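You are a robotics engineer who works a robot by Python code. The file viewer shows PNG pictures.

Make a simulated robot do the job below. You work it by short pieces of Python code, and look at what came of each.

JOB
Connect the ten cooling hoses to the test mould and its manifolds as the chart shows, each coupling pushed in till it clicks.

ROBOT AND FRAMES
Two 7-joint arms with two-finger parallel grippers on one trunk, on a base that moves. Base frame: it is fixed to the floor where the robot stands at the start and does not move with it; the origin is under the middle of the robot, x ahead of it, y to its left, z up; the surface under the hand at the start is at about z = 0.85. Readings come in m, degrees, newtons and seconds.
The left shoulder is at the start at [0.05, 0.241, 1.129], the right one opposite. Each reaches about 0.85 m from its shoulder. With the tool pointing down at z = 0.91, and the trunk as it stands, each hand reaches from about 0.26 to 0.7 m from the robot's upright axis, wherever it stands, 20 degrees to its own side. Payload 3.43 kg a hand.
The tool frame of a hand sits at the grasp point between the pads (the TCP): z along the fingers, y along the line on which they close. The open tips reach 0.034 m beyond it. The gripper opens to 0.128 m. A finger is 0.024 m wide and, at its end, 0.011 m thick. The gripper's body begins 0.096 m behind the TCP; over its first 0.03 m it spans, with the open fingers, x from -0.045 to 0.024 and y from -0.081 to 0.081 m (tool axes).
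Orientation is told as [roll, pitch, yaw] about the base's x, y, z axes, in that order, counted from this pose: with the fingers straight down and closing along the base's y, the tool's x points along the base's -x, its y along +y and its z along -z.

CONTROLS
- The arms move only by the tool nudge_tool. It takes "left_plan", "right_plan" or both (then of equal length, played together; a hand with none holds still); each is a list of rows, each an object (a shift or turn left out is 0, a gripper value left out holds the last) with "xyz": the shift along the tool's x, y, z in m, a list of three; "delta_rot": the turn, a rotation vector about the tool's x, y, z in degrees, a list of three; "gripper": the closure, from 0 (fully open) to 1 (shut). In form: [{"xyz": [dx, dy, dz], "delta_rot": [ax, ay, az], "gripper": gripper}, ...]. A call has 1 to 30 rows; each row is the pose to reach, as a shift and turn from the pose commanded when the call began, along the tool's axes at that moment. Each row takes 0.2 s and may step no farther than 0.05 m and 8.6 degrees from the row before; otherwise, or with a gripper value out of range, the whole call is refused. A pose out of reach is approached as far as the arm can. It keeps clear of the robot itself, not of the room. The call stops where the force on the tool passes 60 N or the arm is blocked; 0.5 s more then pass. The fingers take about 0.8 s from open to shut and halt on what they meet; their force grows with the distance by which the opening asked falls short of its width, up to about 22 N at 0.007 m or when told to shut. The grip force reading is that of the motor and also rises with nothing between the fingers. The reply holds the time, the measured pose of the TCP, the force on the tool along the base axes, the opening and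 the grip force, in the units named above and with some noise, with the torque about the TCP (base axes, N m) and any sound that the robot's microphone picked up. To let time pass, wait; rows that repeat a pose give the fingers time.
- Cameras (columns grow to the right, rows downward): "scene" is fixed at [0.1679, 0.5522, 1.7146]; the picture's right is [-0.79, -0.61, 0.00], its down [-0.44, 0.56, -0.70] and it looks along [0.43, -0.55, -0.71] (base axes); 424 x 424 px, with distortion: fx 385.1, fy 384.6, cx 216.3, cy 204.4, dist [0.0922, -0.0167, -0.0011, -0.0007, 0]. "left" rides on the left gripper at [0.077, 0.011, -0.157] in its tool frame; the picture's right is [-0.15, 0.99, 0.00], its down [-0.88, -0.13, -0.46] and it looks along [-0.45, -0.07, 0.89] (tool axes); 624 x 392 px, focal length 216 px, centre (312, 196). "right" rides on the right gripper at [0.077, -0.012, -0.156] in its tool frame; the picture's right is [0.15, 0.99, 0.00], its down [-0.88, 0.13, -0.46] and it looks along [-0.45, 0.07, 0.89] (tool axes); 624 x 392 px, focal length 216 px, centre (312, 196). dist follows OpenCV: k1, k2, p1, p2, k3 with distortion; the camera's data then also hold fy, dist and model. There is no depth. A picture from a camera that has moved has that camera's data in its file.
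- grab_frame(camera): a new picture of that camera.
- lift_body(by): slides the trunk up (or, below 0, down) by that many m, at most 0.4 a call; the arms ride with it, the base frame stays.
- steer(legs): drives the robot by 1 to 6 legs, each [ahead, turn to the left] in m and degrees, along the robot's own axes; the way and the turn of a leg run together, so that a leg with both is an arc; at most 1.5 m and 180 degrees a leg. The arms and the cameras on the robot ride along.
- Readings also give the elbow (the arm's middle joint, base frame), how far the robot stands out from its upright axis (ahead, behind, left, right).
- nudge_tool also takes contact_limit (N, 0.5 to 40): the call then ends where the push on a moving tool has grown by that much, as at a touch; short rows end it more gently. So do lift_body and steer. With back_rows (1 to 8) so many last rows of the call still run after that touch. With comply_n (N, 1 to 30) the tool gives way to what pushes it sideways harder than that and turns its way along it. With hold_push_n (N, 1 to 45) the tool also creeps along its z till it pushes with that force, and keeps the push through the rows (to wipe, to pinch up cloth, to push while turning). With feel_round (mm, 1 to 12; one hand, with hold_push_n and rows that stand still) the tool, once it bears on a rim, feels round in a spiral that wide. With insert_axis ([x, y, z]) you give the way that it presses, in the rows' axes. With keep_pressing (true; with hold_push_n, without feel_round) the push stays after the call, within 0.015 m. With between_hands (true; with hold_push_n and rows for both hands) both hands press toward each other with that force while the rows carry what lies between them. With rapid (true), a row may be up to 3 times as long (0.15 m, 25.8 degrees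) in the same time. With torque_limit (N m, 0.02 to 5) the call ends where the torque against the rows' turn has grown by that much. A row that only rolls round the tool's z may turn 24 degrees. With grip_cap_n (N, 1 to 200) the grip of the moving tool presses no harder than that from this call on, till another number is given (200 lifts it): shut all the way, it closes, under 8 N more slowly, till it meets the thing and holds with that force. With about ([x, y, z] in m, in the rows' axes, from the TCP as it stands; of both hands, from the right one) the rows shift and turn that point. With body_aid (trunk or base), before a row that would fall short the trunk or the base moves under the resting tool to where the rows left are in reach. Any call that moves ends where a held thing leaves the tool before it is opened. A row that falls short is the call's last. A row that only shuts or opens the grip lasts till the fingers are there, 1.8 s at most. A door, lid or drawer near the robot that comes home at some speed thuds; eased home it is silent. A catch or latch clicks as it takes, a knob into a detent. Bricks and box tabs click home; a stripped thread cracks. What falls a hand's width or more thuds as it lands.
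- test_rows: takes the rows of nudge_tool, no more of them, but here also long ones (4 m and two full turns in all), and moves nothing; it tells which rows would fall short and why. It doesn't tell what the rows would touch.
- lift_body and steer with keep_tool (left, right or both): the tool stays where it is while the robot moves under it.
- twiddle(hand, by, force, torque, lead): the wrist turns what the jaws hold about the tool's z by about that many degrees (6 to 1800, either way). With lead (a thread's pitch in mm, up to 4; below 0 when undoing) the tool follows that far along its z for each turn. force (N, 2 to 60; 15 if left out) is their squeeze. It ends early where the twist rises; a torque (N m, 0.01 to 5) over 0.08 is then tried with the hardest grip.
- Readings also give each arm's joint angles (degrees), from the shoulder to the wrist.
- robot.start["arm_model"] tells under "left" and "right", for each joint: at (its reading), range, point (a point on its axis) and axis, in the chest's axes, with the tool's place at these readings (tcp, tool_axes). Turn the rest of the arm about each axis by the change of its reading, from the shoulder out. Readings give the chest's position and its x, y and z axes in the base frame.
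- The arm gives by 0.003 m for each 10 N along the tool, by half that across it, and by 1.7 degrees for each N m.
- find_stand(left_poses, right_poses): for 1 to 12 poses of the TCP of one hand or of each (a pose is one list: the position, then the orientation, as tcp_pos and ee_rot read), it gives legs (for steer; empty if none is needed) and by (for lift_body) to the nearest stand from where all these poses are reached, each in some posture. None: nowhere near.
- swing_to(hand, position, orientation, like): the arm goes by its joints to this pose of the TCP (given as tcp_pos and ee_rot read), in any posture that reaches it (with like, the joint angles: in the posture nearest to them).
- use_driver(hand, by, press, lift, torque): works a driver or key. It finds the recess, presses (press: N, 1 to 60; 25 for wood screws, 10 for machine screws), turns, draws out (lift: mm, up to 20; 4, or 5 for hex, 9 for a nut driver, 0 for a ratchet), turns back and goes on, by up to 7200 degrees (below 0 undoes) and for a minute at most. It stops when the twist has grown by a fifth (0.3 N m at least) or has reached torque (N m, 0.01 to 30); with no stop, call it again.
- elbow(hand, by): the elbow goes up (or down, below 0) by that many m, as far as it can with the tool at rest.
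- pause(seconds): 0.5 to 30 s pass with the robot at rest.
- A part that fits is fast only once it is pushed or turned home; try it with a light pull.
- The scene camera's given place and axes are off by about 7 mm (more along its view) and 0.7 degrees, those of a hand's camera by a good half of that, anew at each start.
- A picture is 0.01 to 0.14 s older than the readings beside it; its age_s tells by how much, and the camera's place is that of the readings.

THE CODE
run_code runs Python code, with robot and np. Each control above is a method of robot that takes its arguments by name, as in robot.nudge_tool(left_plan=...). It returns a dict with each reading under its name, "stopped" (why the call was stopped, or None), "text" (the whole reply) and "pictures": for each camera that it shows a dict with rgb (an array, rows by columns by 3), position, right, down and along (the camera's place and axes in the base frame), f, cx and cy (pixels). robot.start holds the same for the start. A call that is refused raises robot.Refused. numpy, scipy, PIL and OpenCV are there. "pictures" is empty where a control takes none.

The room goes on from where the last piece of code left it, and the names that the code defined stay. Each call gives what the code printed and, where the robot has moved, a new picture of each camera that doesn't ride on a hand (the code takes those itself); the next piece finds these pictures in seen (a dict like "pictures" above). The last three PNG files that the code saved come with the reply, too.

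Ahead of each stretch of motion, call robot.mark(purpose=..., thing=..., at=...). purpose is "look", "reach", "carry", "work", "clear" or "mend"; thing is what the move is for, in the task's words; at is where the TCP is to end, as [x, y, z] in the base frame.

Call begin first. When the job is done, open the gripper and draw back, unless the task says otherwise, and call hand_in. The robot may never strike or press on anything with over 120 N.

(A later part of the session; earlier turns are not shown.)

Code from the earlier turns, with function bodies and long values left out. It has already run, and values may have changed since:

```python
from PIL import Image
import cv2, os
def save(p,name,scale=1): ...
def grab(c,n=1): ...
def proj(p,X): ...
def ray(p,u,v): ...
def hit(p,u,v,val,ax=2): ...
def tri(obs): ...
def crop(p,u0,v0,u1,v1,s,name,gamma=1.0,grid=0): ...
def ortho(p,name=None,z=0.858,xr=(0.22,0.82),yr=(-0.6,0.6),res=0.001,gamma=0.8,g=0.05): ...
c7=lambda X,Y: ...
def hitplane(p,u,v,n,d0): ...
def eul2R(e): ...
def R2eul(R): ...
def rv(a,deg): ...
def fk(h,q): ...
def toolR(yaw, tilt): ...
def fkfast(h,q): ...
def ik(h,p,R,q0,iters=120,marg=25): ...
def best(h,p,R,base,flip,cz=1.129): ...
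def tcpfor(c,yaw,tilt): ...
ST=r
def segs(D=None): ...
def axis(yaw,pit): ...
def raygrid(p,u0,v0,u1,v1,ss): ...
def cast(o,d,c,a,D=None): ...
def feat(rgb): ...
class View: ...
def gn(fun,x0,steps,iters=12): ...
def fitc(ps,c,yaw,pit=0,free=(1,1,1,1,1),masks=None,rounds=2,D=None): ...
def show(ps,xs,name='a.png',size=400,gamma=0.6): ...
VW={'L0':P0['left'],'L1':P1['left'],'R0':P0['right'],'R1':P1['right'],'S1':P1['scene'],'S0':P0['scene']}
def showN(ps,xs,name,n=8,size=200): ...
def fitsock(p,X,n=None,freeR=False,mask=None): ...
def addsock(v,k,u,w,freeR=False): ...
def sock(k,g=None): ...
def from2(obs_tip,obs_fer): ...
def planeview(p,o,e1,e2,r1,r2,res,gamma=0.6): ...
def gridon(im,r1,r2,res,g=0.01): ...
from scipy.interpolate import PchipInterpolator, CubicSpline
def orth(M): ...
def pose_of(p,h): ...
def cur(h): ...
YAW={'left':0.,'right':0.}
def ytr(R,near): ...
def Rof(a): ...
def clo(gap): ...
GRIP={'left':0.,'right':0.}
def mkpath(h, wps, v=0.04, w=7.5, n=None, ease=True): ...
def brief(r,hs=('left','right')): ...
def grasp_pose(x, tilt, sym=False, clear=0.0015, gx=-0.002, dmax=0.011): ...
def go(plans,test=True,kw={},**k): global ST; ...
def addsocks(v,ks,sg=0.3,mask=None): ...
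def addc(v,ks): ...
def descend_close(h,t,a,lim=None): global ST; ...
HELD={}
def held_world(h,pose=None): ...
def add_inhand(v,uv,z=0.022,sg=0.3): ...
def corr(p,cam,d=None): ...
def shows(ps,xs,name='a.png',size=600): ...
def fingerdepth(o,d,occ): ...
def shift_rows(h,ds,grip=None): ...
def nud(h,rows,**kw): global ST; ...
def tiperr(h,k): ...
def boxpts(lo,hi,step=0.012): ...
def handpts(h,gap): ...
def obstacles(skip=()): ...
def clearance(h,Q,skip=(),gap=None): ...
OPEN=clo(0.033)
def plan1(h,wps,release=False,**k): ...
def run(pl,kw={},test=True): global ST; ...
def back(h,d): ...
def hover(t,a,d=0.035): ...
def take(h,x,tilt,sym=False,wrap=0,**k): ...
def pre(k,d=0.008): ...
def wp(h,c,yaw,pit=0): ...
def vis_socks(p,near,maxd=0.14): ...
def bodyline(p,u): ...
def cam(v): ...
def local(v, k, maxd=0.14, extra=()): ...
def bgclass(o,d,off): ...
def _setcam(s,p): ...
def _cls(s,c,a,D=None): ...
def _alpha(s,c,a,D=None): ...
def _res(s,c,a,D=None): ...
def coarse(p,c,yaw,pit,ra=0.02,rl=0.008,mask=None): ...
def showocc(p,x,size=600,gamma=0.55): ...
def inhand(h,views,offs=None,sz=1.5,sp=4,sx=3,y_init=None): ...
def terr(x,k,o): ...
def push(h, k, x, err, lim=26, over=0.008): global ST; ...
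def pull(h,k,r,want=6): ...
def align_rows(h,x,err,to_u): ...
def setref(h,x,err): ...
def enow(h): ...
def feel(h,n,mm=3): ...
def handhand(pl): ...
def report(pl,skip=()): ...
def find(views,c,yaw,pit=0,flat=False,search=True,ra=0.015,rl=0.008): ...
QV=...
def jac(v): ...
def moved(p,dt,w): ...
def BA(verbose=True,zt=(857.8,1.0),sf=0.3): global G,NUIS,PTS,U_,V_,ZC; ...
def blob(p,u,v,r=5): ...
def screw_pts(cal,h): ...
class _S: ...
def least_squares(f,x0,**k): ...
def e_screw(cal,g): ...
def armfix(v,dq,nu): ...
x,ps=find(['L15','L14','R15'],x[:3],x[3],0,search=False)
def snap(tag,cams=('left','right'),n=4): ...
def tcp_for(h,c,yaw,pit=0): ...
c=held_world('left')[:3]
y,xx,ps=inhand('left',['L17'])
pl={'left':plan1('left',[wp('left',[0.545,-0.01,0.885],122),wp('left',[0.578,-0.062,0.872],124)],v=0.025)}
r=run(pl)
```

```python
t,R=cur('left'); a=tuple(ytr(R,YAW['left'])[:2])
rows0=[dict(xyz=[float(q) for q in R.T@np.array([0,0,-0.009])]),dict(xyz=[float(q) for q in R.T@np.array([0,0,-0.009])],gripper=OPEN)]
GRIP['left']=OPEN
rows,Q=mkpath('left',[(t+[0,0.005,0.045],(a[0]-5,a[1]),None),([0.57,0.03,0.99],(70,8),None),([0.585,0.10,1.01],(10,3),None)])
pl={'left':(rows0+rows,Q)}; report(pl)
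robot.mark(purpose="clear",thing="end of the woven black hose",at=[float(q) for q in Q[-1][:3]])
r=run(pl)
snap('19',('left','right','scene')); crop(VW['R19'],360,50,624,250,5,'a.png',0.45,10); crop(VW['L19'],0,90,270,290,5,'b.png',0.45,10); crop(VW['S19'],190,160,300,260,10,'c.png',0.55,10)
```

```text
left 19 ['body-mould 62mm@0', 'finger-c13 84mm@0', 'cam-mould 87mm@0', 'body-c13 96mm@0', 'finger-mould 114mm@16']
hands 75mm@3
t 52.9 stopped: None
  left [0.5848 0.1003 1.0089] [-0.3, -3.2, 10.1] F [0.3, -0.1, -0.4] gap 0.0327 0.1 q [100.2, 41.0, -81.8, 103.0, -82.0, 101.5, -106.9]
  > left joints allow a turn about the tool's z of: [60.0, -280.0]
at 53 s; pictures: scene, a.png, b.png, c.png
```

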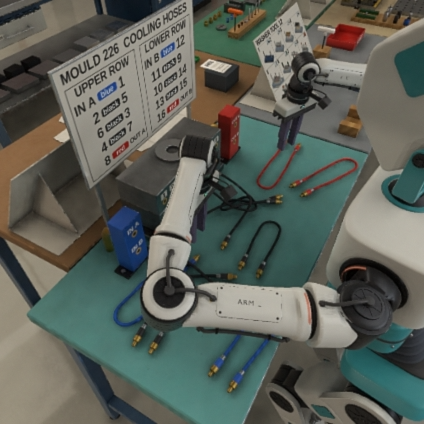

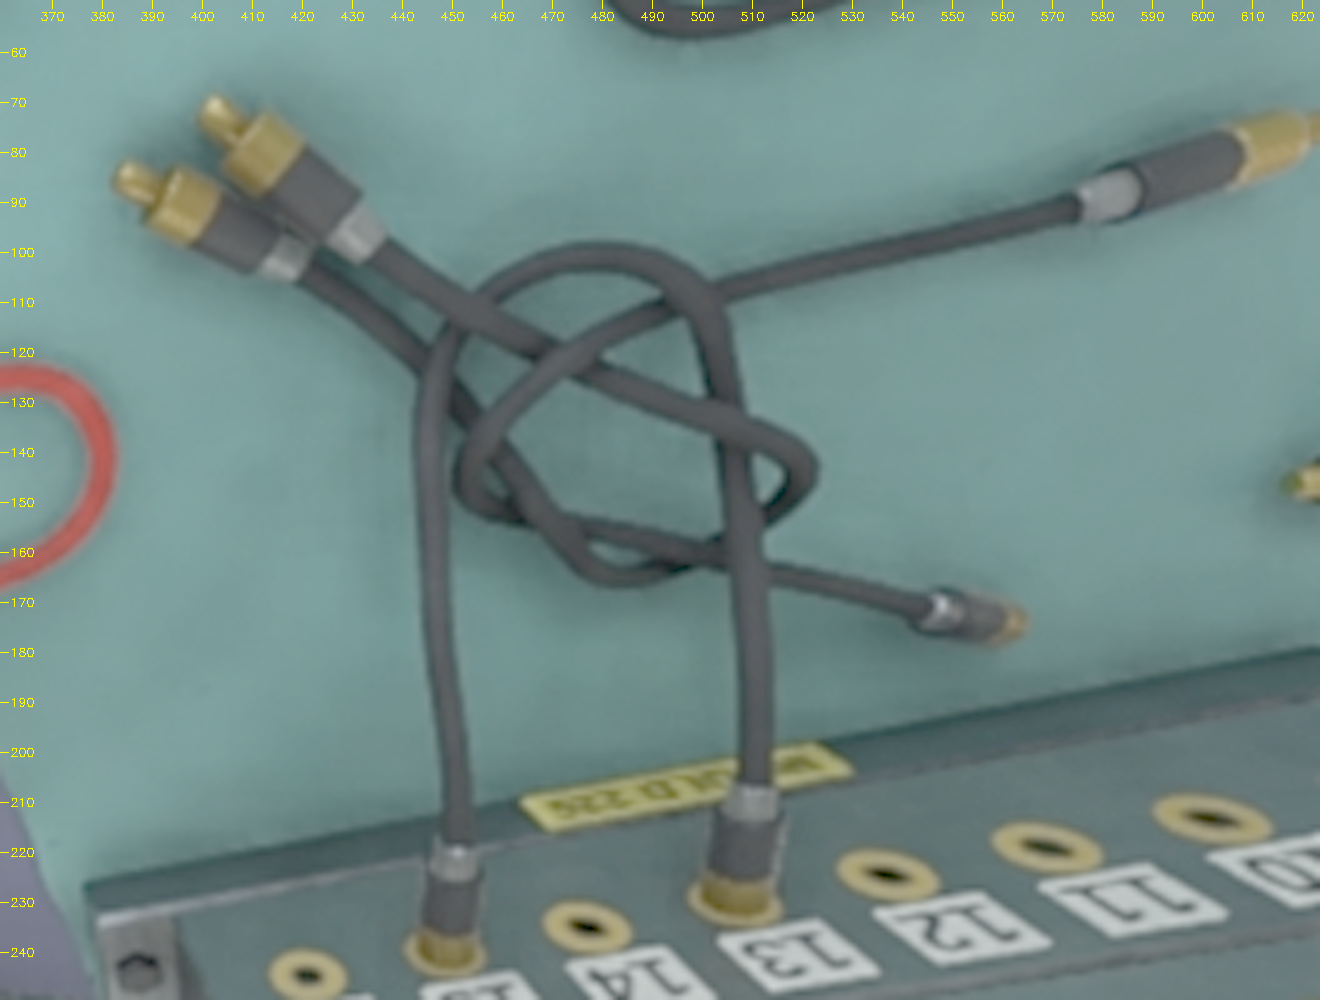

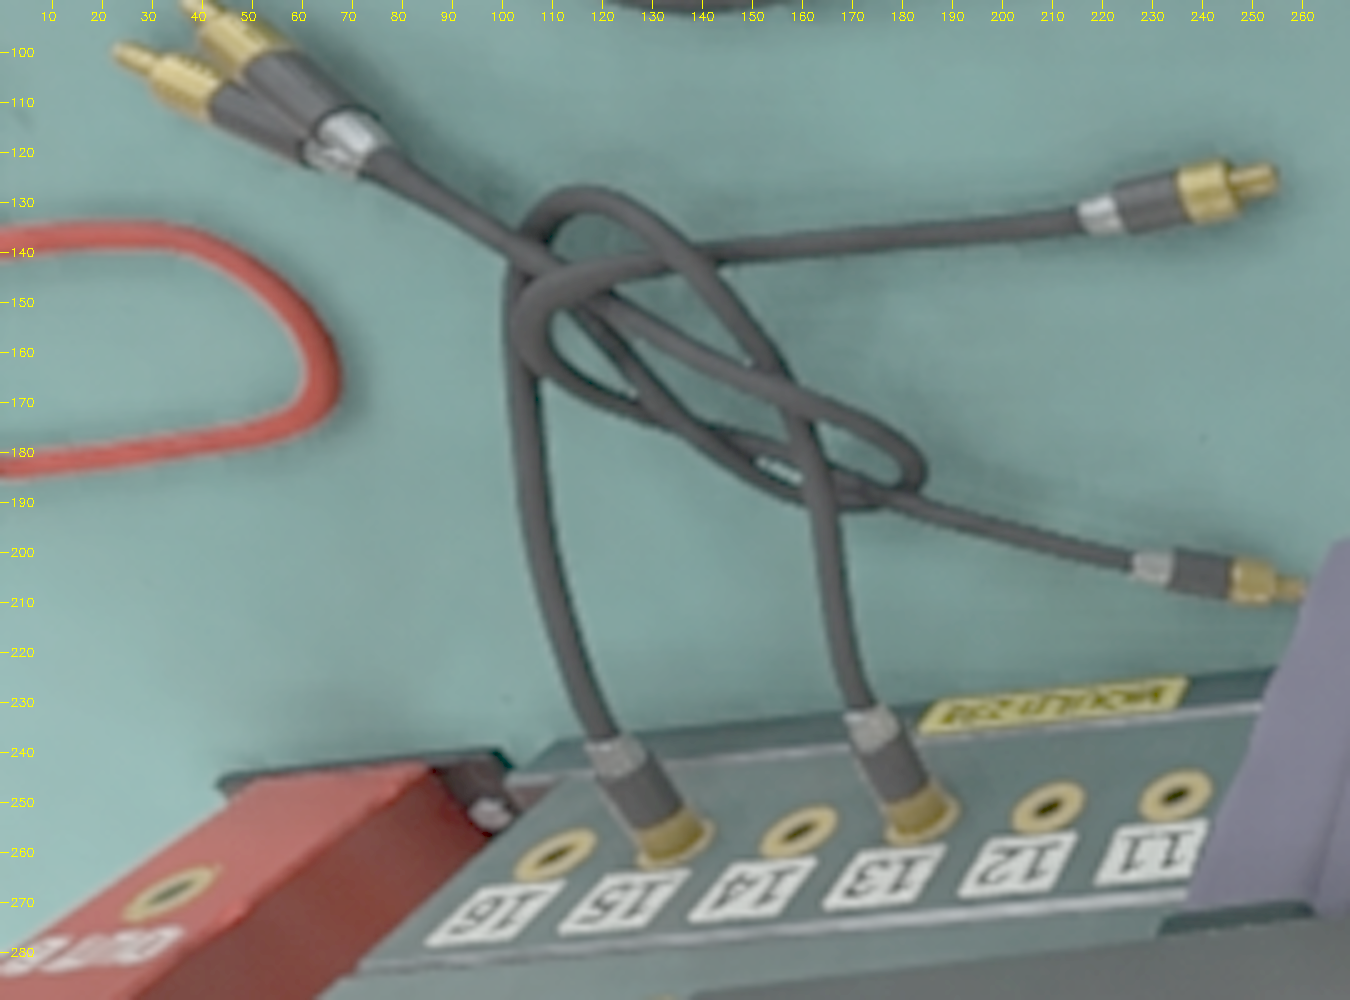

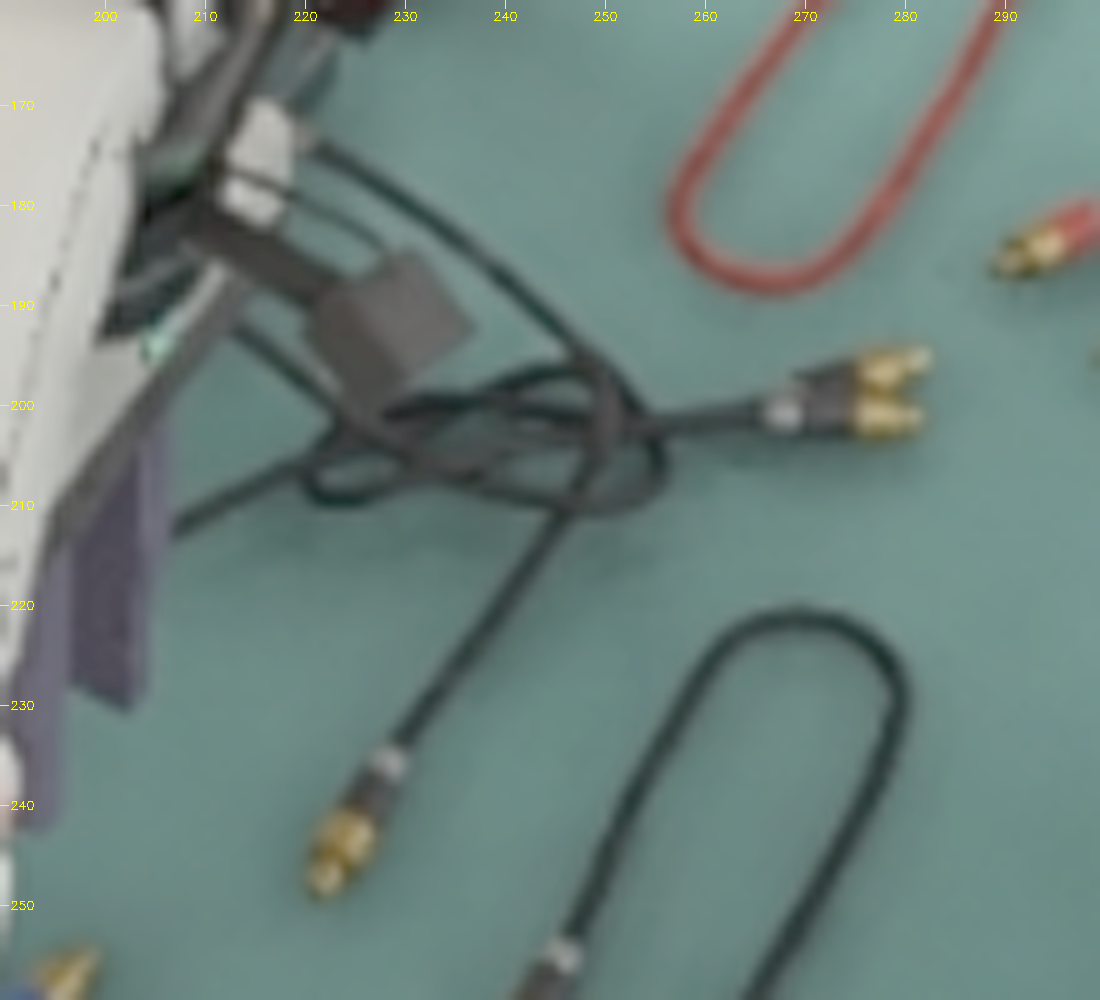

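```python
def dens(pl,n=120):
    pl=np.array(pl,float); s=np.r_[0,np.cumsum(np.linalg.norm(np.diff(pl,axis=0),axis=1))]; return CubicSpline(s,pl)(np.linspace(0,s[-1],n))
def curve3(pa,A,pb,B,n=120):
    A=dens(A,n); B=dens(B,n); ra=np.array([ray(pa,*q) for q in A]); rb=np.array([ray(pb,*q) for q in B]); b=pb['position']-pa['position']
    N=np.cross(ra[:,None],rb[None]); Dm=np.abs(N@b)/np.linalg.norm(N,axis=-1); C=np.full((n+1,n+1),np.inf); C[0,0]=0
    for i in range(n):
        for j in range(n): C[i+1,j+1]=Dm[i,j]+min(C[i,j],C[i,j+1]+3e-4,C[i+1,j]+3e-4)
    i=j=n; out=[]
    while i>0 and j>0:
        out.append(tri([(pa,*A[i-1]),(pb,*B[j-1])])[0]); k=np.argmin([C[i-1,j-1],C[i-1,j]+3e-4,C[i,j-1]+3e-4]); i-=k!=2; j-=k!=1
    out=np.array(out[::-1]); from scipy.ndimage import gaussian_filter1d
    return gaussian_filter1d(out,3,axis=0,mode='nearest')
pr,pl_=cam('R19'),cam('L19')
cD=curve3(pr,[(575,91),(540,100),(510,107),(492,111),(480,117),(470,123),(461,131),(455,139),(453,146),(457,151),(465,154),(478,156),(500,161),(520,165),(545,171)],pl_,[(215,133),(180,138),(150,140),(130,142),(118,145),(109,148),(105,154),(107,162),(114,168),(125,172),(140,176),(160,182),(180,189),(200,195),(226,203)])
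cE=curve3(pr,[(436,100),(455,112),(474,122),(490,129),(505,134),(516,138),(521,143),(518,150),(510,155),(497,162),(485,165),(476,162),(468,152),(458,138),(445,123),(432,112),(420,104)],pl_,[(77,122),(95,134),(110,144),(122,151),(140,161),(157,168),(172,174),(182,181),(183,186),(176,190),(165,190),(153,186),(140,176),(130,168),(120,155),(110,146),(95,135),(73,124)])
cF=curve3(pr,[(450,218),(448,190),(446,160),(446,135),(449,118),(458,108),(470,102),(482,101),(494,105),(501,113),(504,130),(508,155),(510,180),(511,206)],pl_,[(120,237),(110,210),(105,185),(103,160),(104,143),(108,133),(117,129),(128,133),(140,143),(152,160),(161,177),(165,200),(172,231)])
def plot(curves,name='a.png',c0=(0.63,-0.13),sc=4000,extra=None):
    im=np.full((900,1500,3),255,np.uint8); cols=[(200,0,0),(0,140,0),(0,0,220),(150,0,150),(0,150,150)]
    f1=lambda X:(int(500-(X[1]-c0[1])*sc),int(450-(X[0]-c0[0])*sc)); f2=lambda X:(int(1250-(X[1]-c0[1])*sc/2),int(350-(X[2]-0.85)*sc/2)); f3=lambda X:(int(1250+(X[0]-c0[0])*sc/2),int(800-(X[2]-0.85)*sc/2))
    for x in np.arange(0.5,0.76,0.02): p=f1([x,c0[1]+0.12]); cv2.line(im,p,(980,p[1]),(225,225,225),1); cv2.putText(im,'%.2f'%x,p,0,0.4,(0,0,0),1)
    for y in np.arange(-0.25,0.0,0.02): p=f1([c0[0]+0.108,y]); cv2.line(im,p,(p[0],900),(225,225,225),1); cv2.putText(im,'%.2f'%y,p,0,0.4,(0,0,0),1)
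    for C,col in zip(curves,cols):
        for f,w in ((f1,5),(f2,3),(f3,3)): cv2.polylines(im,[np.array([f(X) for X in C],np.int32)],False,col,w)
        for X in C[::9]: cv2.putText(im,'%d'%round(X[2]*1e3),f1(X),0,0.45,(0,0,0),1)
    if extra is not None:
        for X in extra: cv2.circle(im,f1(X),2,(255,140,0),-1)
    Image.fromarray(im).save(name)
plot([cD,cE,cF]); print(cD[::5].round(4))
im=crop(VW['S19'],190,160,300,260,10,'c.png',0.55,10)
for C,col in zip([cD,cE,cF],[(255,0,0),(0,255,0),(80,80,255)]): cv2.polylines(im,[((proj(cam('S19'),C)-[190,160]+0.5)*10).astype(np.int32)],False,col,1)
Image.fromarray(im).save('c.png')
```

```text
[[ 0.5702 -0.034   0.8628]
 [ 0.5716 -0.0413  0.862 ]
 [ 0.5735 -0.0504  0.8607]
 [ 0.5753 -0.0609  0.8608]
 [ 0.5767 -0.0729  0.8623]
 [ 0.5777 -0.0858  0.8648]
 [ 0.5785 -0.0985  0.8666]
 [ 0.5795 -0.1098  0.8666]
 [ 0.58   -0.1214  0.8682]
 [ 0.5802 -0.132   0.873 ]
 [ 0.5813 -0.1423  0.8782]
 [ 0.5836 -0.1529  0.8828]
 [ 0.5877 -0.1629  0.8857]
 [ 0.5946 -0.1703  0.8858]
 [ 0.604  -0.1747  0.884 ]
 [ 0.6149 -0.1744  0.8801]
 [ 0.6236 -0.169   0.8753]
 [ 0.6303 -0.1608  0.8706]
 [ 0.6357 -0.1499  0.868 ]
 [ 0.6398 -0.1367  0.8684]
 [ 0.6433 -0.1238  0.8702]
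 [ 0.6476 -0.1104  0.8716]
 [ 0.6519 -0.0971  0.873 ]
 [ 0.6557 -0.0841  0.8746]
 [ 0.66   -0.0701  0.8753]
 [ 0.6646 -0.0557  0.8756]
 [ 0.6697 -0.0418  0.8754]]
at 53 s; pictures: a.png, c.png
```

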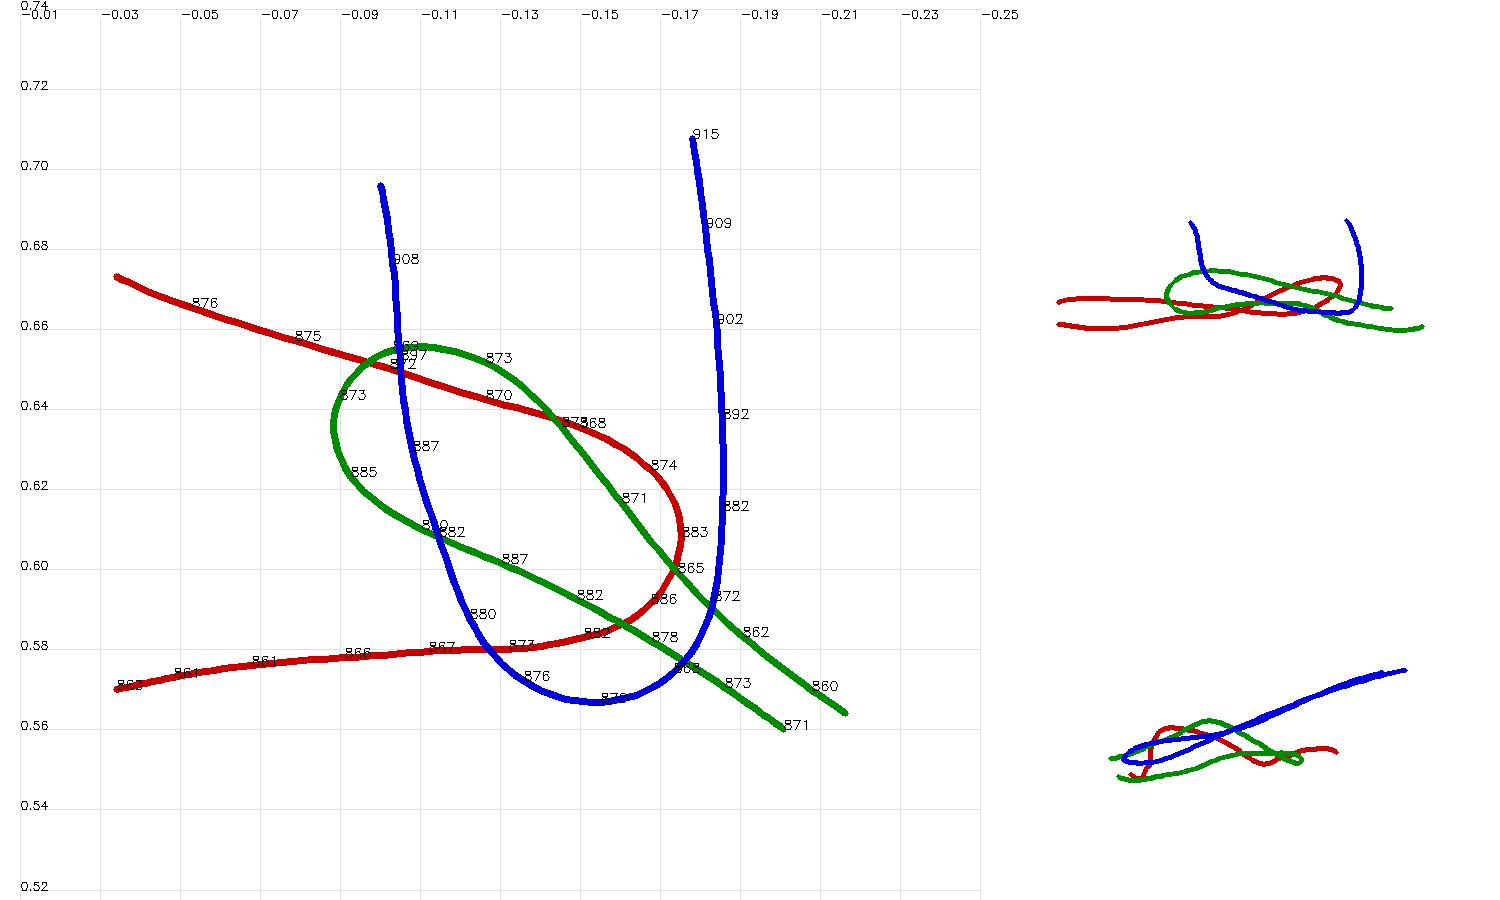

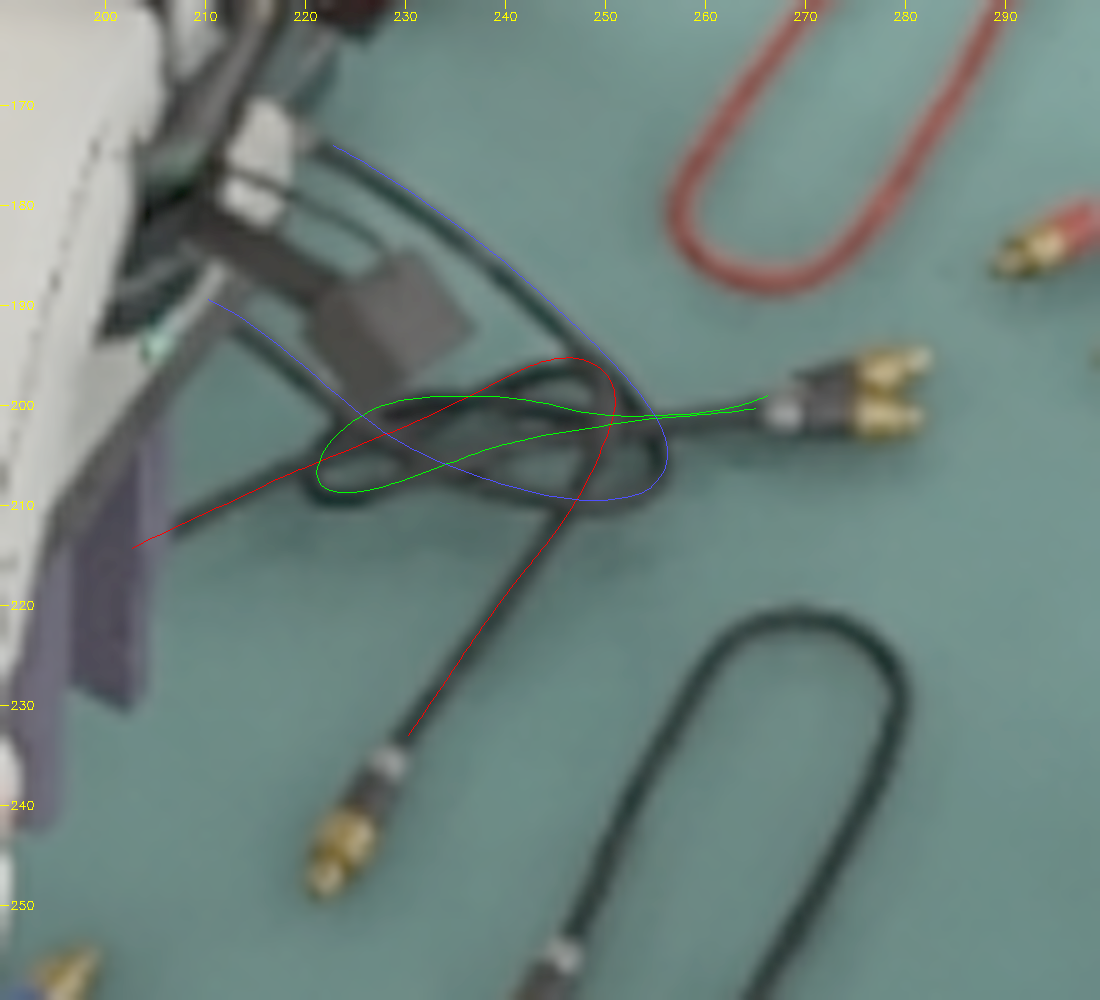

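```python
gp=np.array([0.5965,-0.1715,0.8855]); yw=-33
ctr=gp+0.003*axis(yw+90,0); tg=ctr+[0,0,0.034-0.0095]
for z,tl in [(1.05,10),(1.12,20),(1.19,30),(1.19,15)]:
    o=best('right',np.array([0.59,-0.17,z]),Rof([yw,tl,0]),(0.132,-0.079,0),False); print(z,tl,round(o[0]),o[1].round())
pl={'right':plan1('right',[([0.60,-0.22,0.985],(-27,2),None),(tg+[0,0,0.032],(yw,0),clo(0.023))])}; report(pl)
robot.mark(purpose="reach",thing="middle of the woven black hose",at=[float(q) for q in tg])
r=run(pl)
snap('20'); 
def overlay(v,curves,box,s,name):
    im=crop(VW[v],*box,s,name,0.45,10)
    for C,col in zip(curves,[(255,0,0),(0,255,0),(80,80,255)]): cv2.polylines(im,[((proj(cam(v),C)-box[:2]+0.5)*s).astype(np.int32)],False,col,1)
    q=((proj(cam(v),gp)[0]-box[:2]+0.5)*s).astype(int); cv2.circle(im,tuple(int(k) for k in q),5,(255,255,0),1); Image.fromarray(im).save(name)
overlay('R20',[cD,cE,cF],(220,90,420,260),6,'a.png')
```

```text
1.05 10 25 [ 122.   23. -103.   96.  -70.   90.  -78.]
1.12 20 25 [ 137.   18. -109.   94.  -65.   90.  -80.]
1.19 30 22 [ 148.   13. -112.   90.  -64.   93.  -83.]
1.19 15 22 [ 147.   13. -118.   80.  -49.   93.  -94.]
right 7 ['body-mould 68mm@6', 'finger-c15 83mm@5', 'finger-c13 88mm@6', 'body-c13 118mm@6', 'body-c15 123mm@6']
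hands 105mm@6
t 54.7 stopped: None
  right [ 0.597  -0.1678  0.9414] [-0.3, -0.1, -32.9] F [0.2, 0.4, 0.0] gap 0.0231 0.0 q [92.4, 25.9, -84.7, 94.0, -87.5, 96.5, -78.7]
  > right joints allow a turn about the tool's z of: [250.0, -90.0]
at 55 s; pictures: scene, a.png
```

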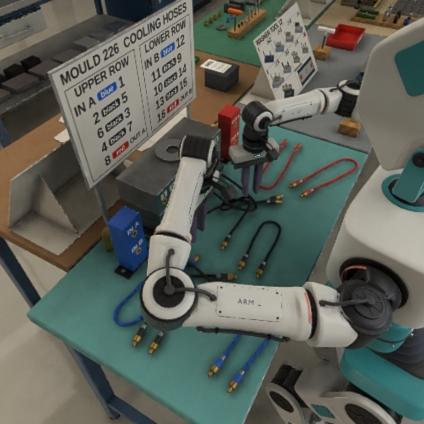

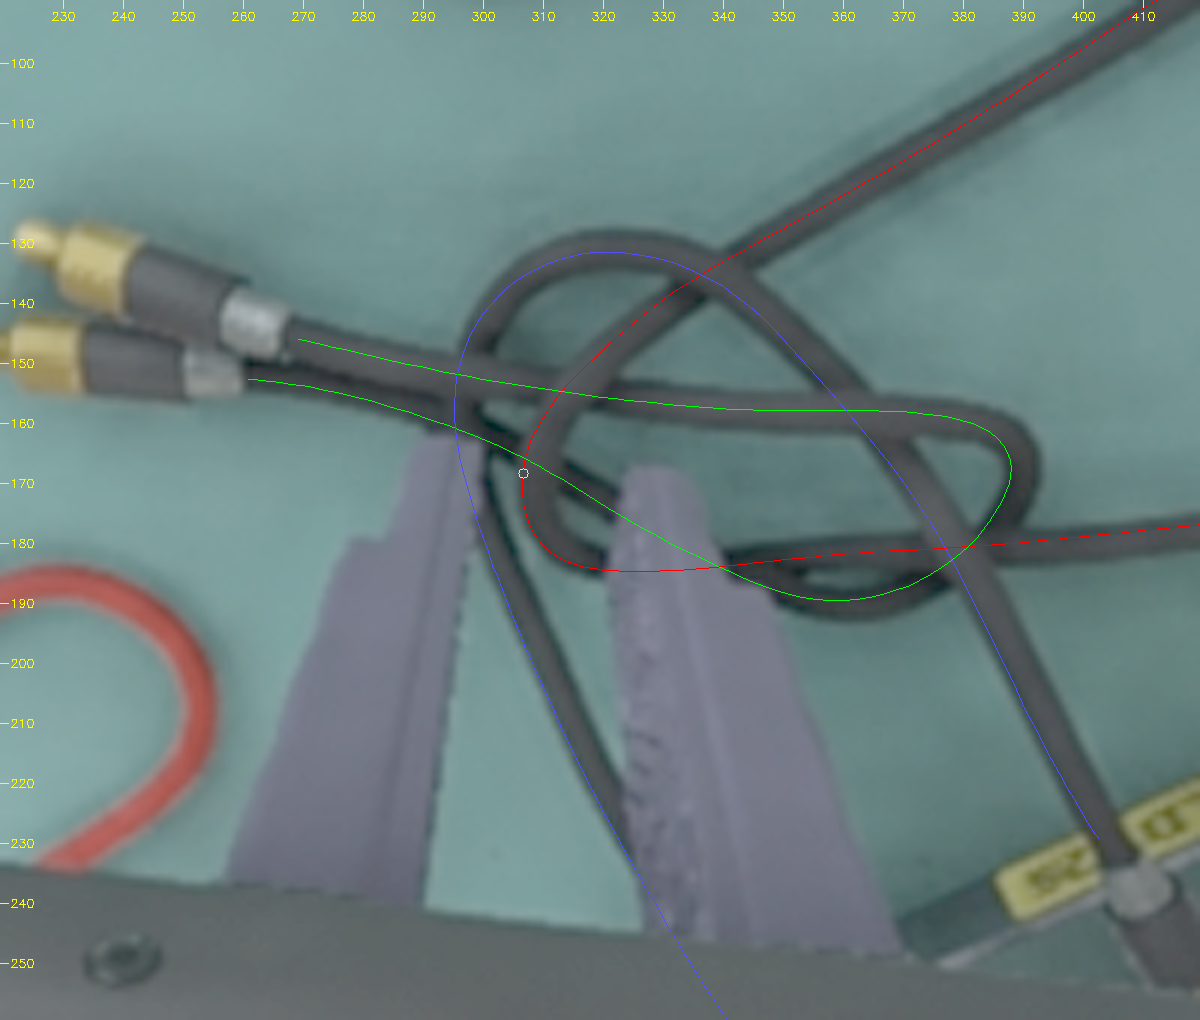

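```python
tg2=tg+0.002*axis(yw+90,0)
r=descend_close('right',tg2,(yw,0))
snap('21'); crop(VW['R21'],220,90,420,260,6,'a.png',0.45,10)
if 0.004<r['right_finger_gap']<0.010:
    pl={'right':plan1('right',[(tg2+[0,0,0.07],(yw,4),None)],v=0.015)}
    robot.mark(purpose="mend",thing="lift the black hose out of the weave",at=[float(q) for q in pl['right'][1][-1][:3]])
    r=run(pl)
    snap('22',('left','right','scene')); crop(VW['L22'],0,60,300,300,4,'b.png',0.45,10); crop(VW['R22'],150,40,480,260,4,'c.png',0.45,10)
```

```text
t 56.4 stopped: None
  right [ 0.5984 -0.1684  0.9089] [0.6, 0.3, -32.9] F [1.4, 1.1, 1.2] gap 0.0073 21.6 q [89.7, 27.1, -87.2, 95.0, -90.0, 92.0, -79.1]
  > right joints allow a turn about the tool's z of: [250.0, -90.0]
t 57.9 stopped: None
  right [ 0.5991 -0.1674  0.9778] [-0.3, -3.6, -33.3] F [0.7, 0.6, -0.5] gap 0.0069 22.2 q [97.1, 24.7, -84.2, 94.3, -86.3, 99.5, -76.6]
  > right joints allow a turn about the tool's z of: [250.0, -90.0]
at 58 s; pictures: scene, a.png, b.png, c.png
```

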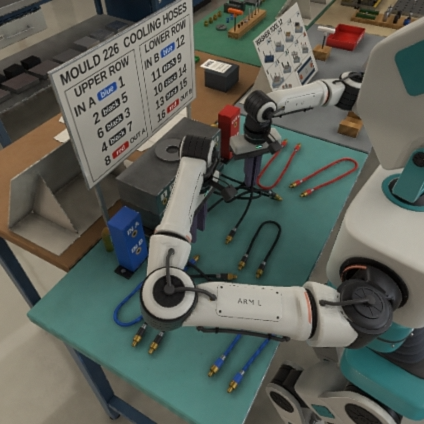

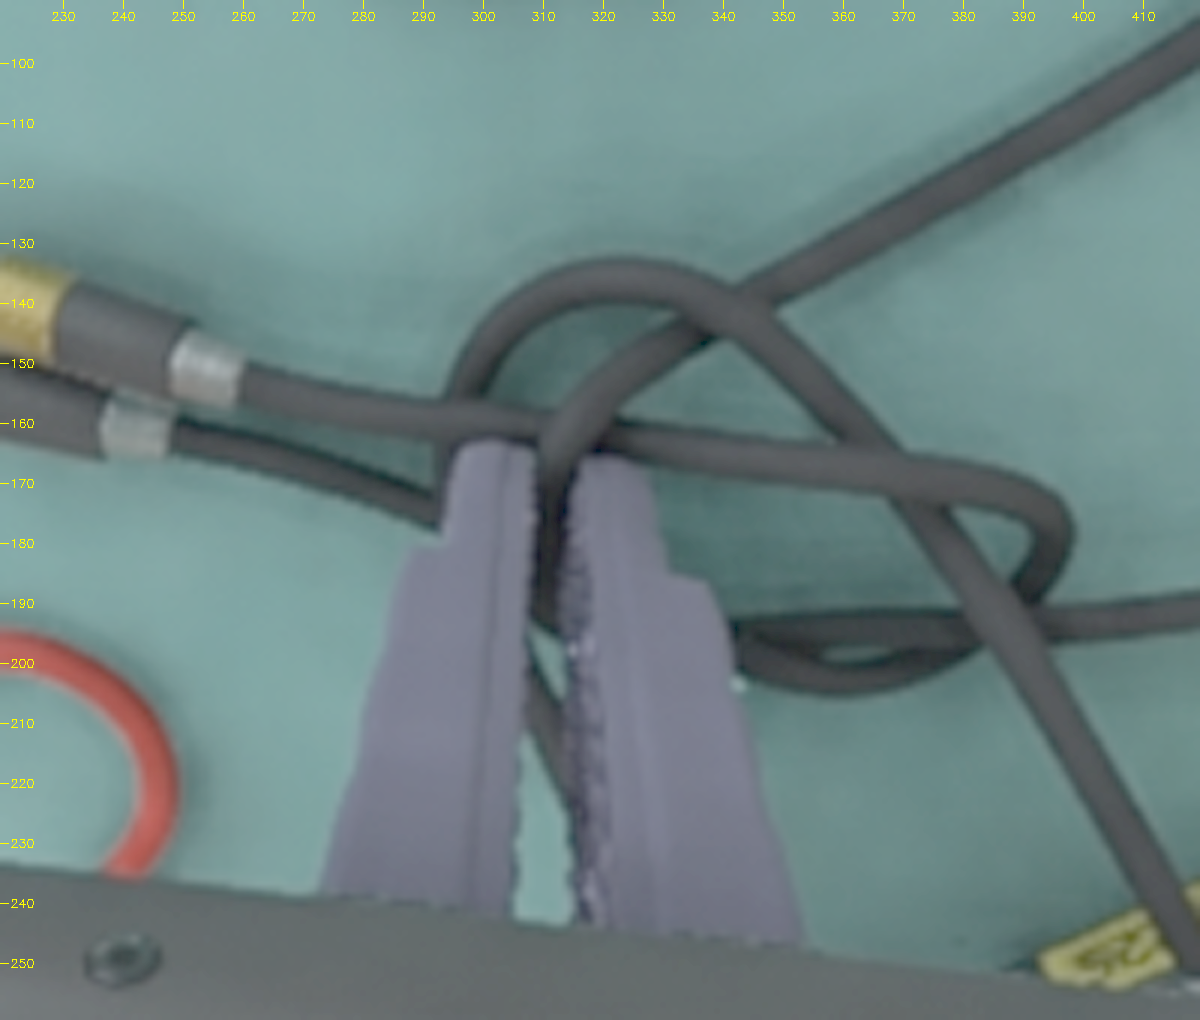

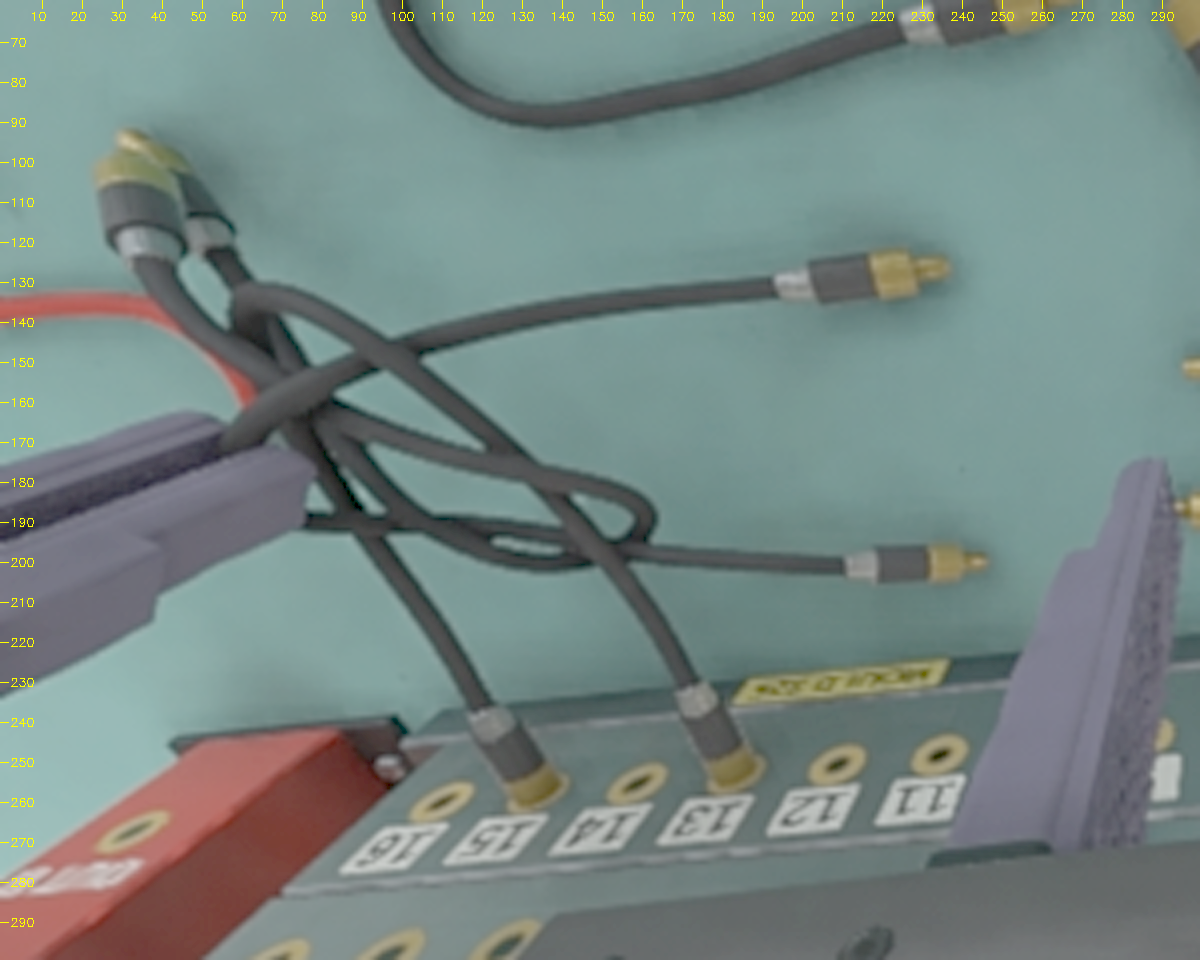

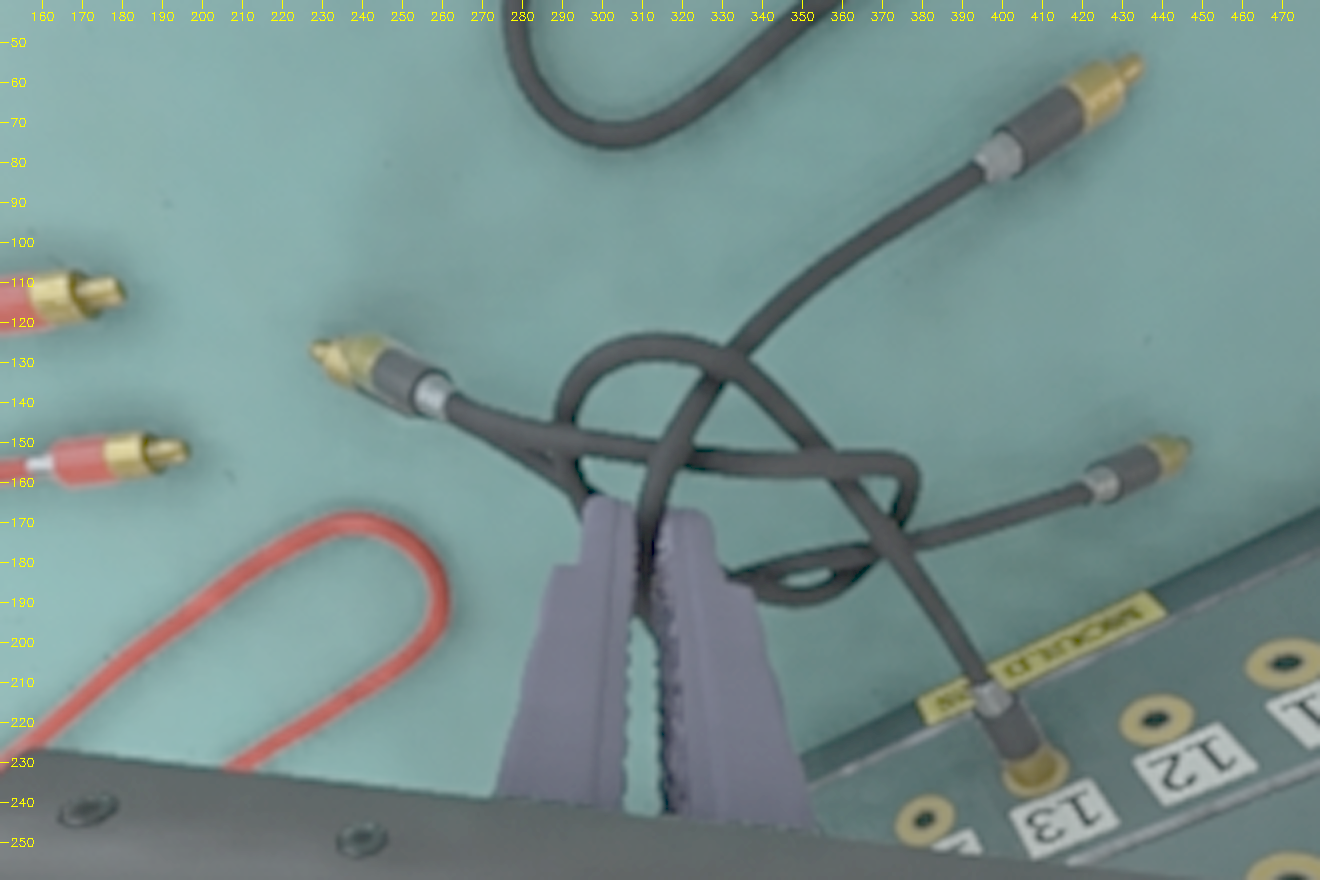

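```python
pl={'right':plan1('right',[([0.595,-0.185,1.07],(yw,12),None)],v=0.018)}
r=run(pl)
snap('23',('left','right','scene')); crop(VW['L23'],0,60,300,300,4,'b.png',0.45,10); crop(VW['R23'],150,40,480,260,4,'c.png',0.45,10); crop(VW['S23'],190,130,300,260,8,'a.png',0.55,10)
```

```text
t 59.9 stopped: None
  right [ 0.5949 -0.1853  1.069 ] [0.0, -12.2, -33.1] F [0.1, 0.1, -2.2] gap 0.0069 22.6 q [112.7, 25.6, -87.7, 96.2, -80.2, 102.6, -76.2]
  > right joints allow a turn about the tool's z of: [270.0, -90.0]
at 61 s; pictures: scene, b.png, c.png, a.png
```

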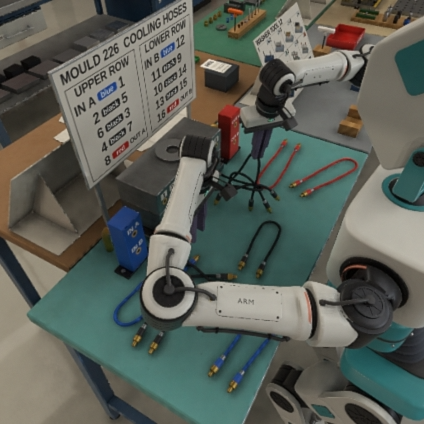

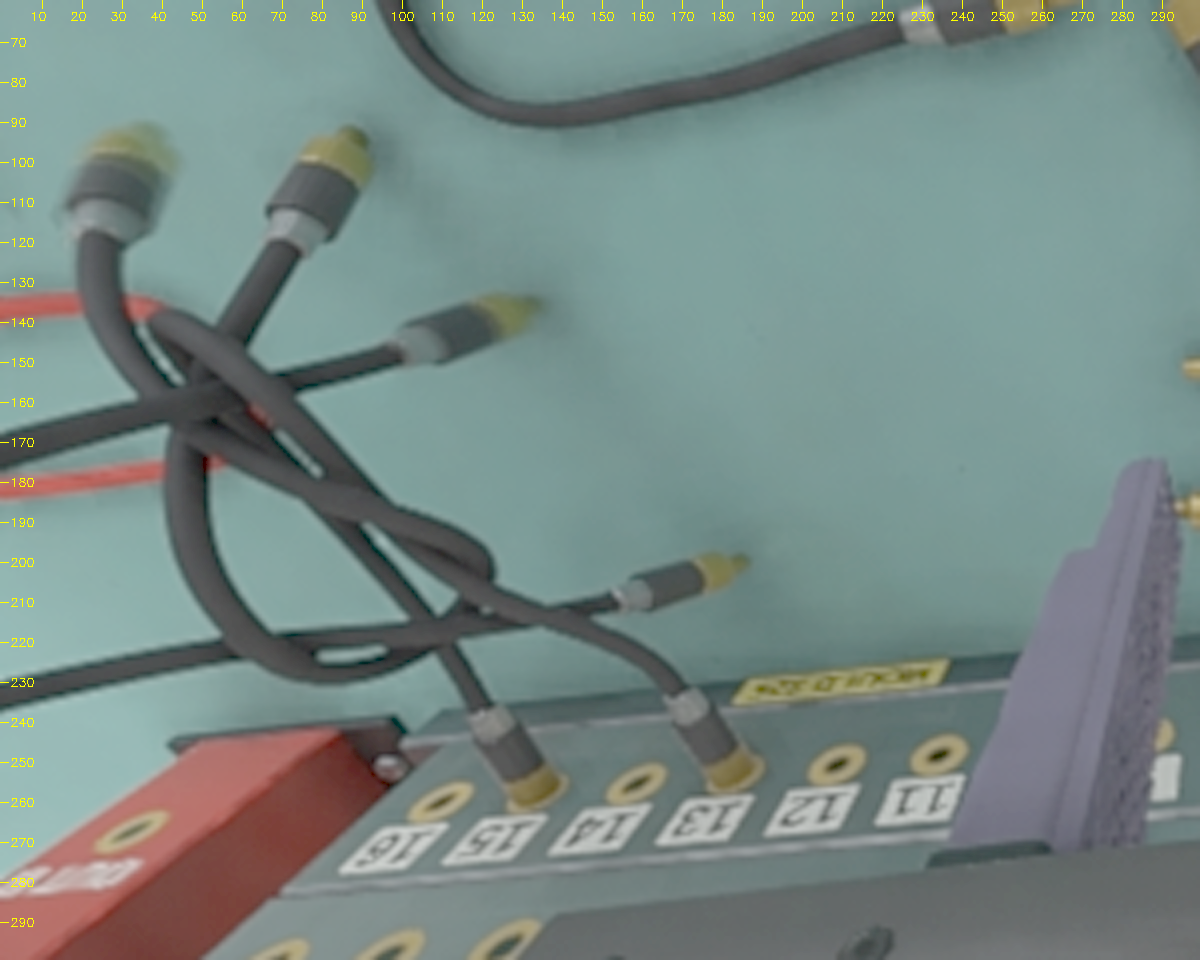

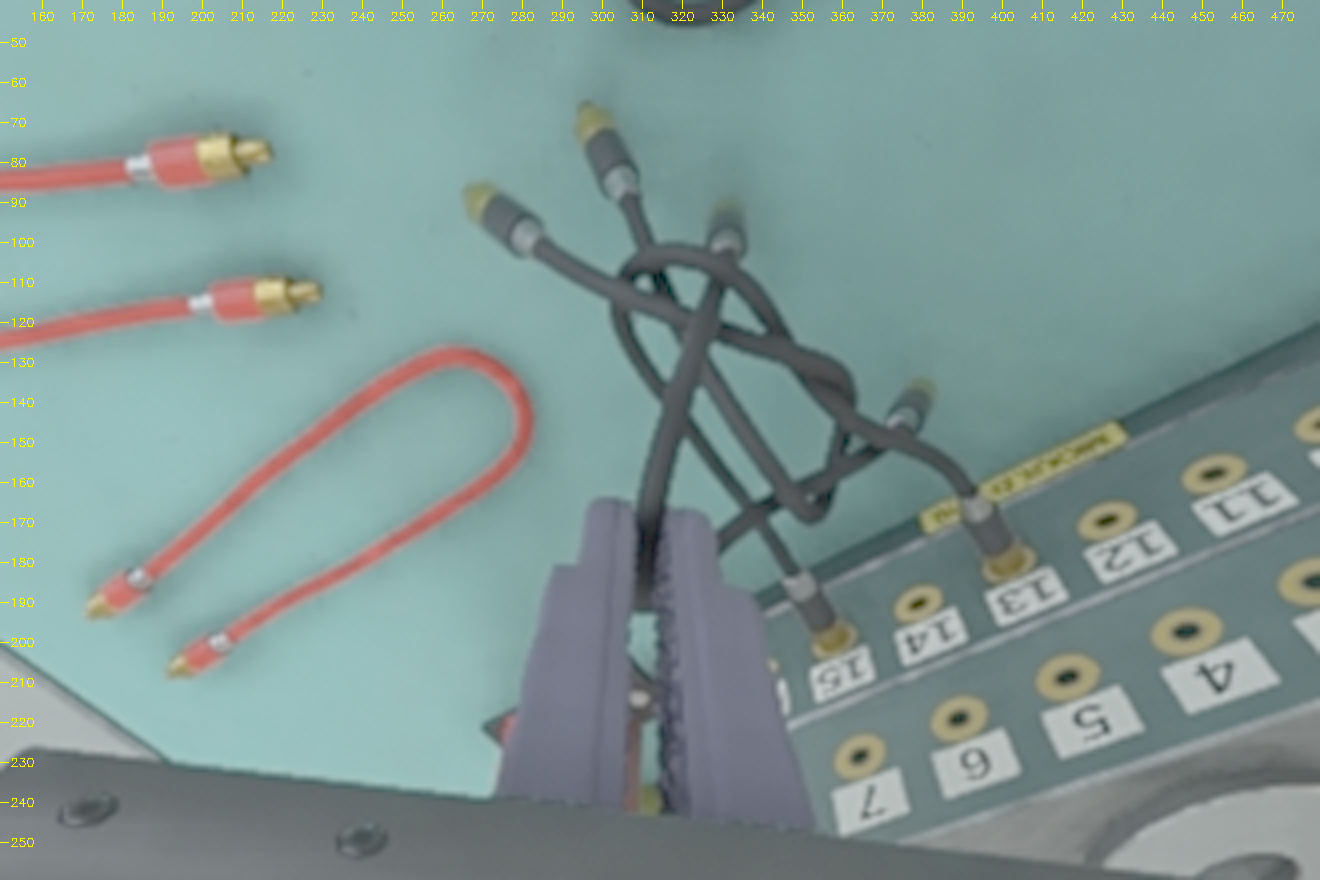

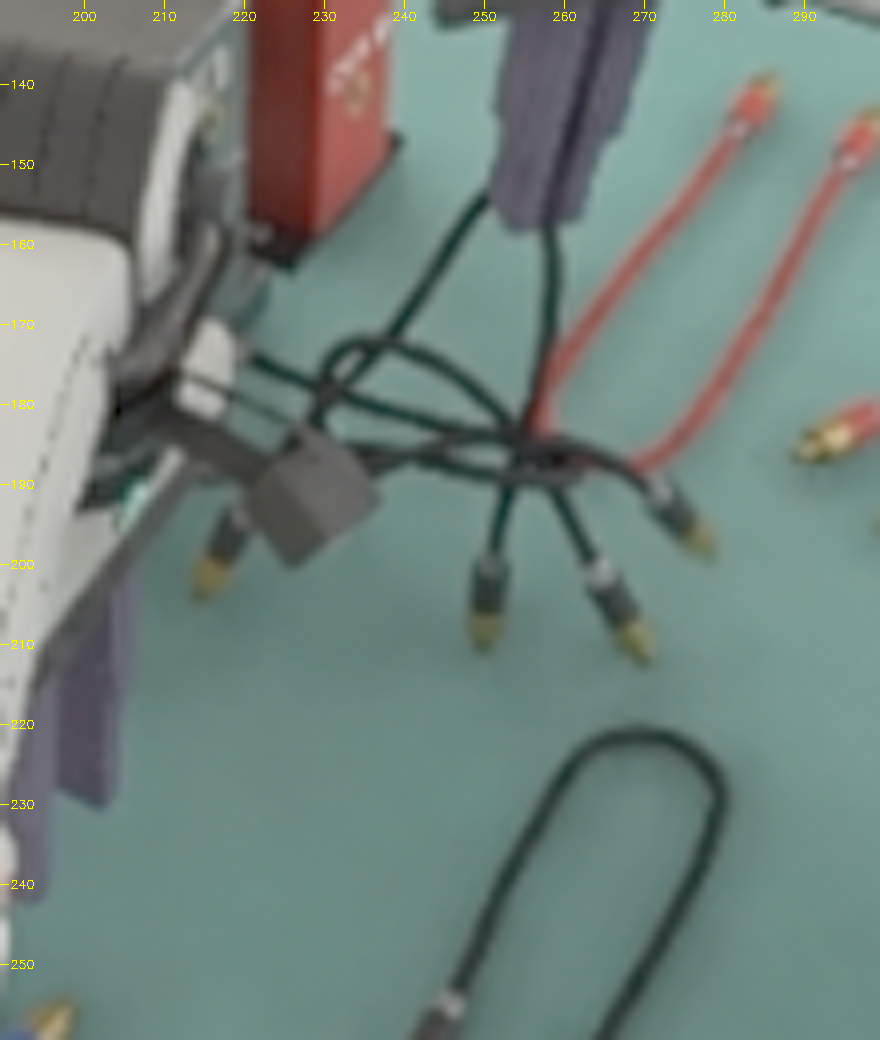

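```python
pl={'right':plan1('right',[([0.59,-0.195,1.175],(yw,22),None)],v=0.018)}
r=run(pl)
snap('24',('left','right','scene'),n=2); crop(VW['L24'],0,60,300,300,4,'b.png',0.45,10); crop(VW['R24'],150,0,480,260,4,'c.png',0.45,10); crop(VW['S24'],190,80,320,240,7,'a.png',0.55,10)
```

```text
t 63.4 stopped: None
  right [ 0.5914 -0.1947  1.1747] [0.1, -21.9, -32.9] F [-0.4, 1.3, -2.9] gap 0.0069 22.1 q [135.3, 21.8, -99.6, 90.2, -70.0, 101.5, -82.9]
  > right joints allow a turn about the tool's z of: [280.0, -90.0]
at 64 s; pictures: scene, b.png, c.png, a.png
```

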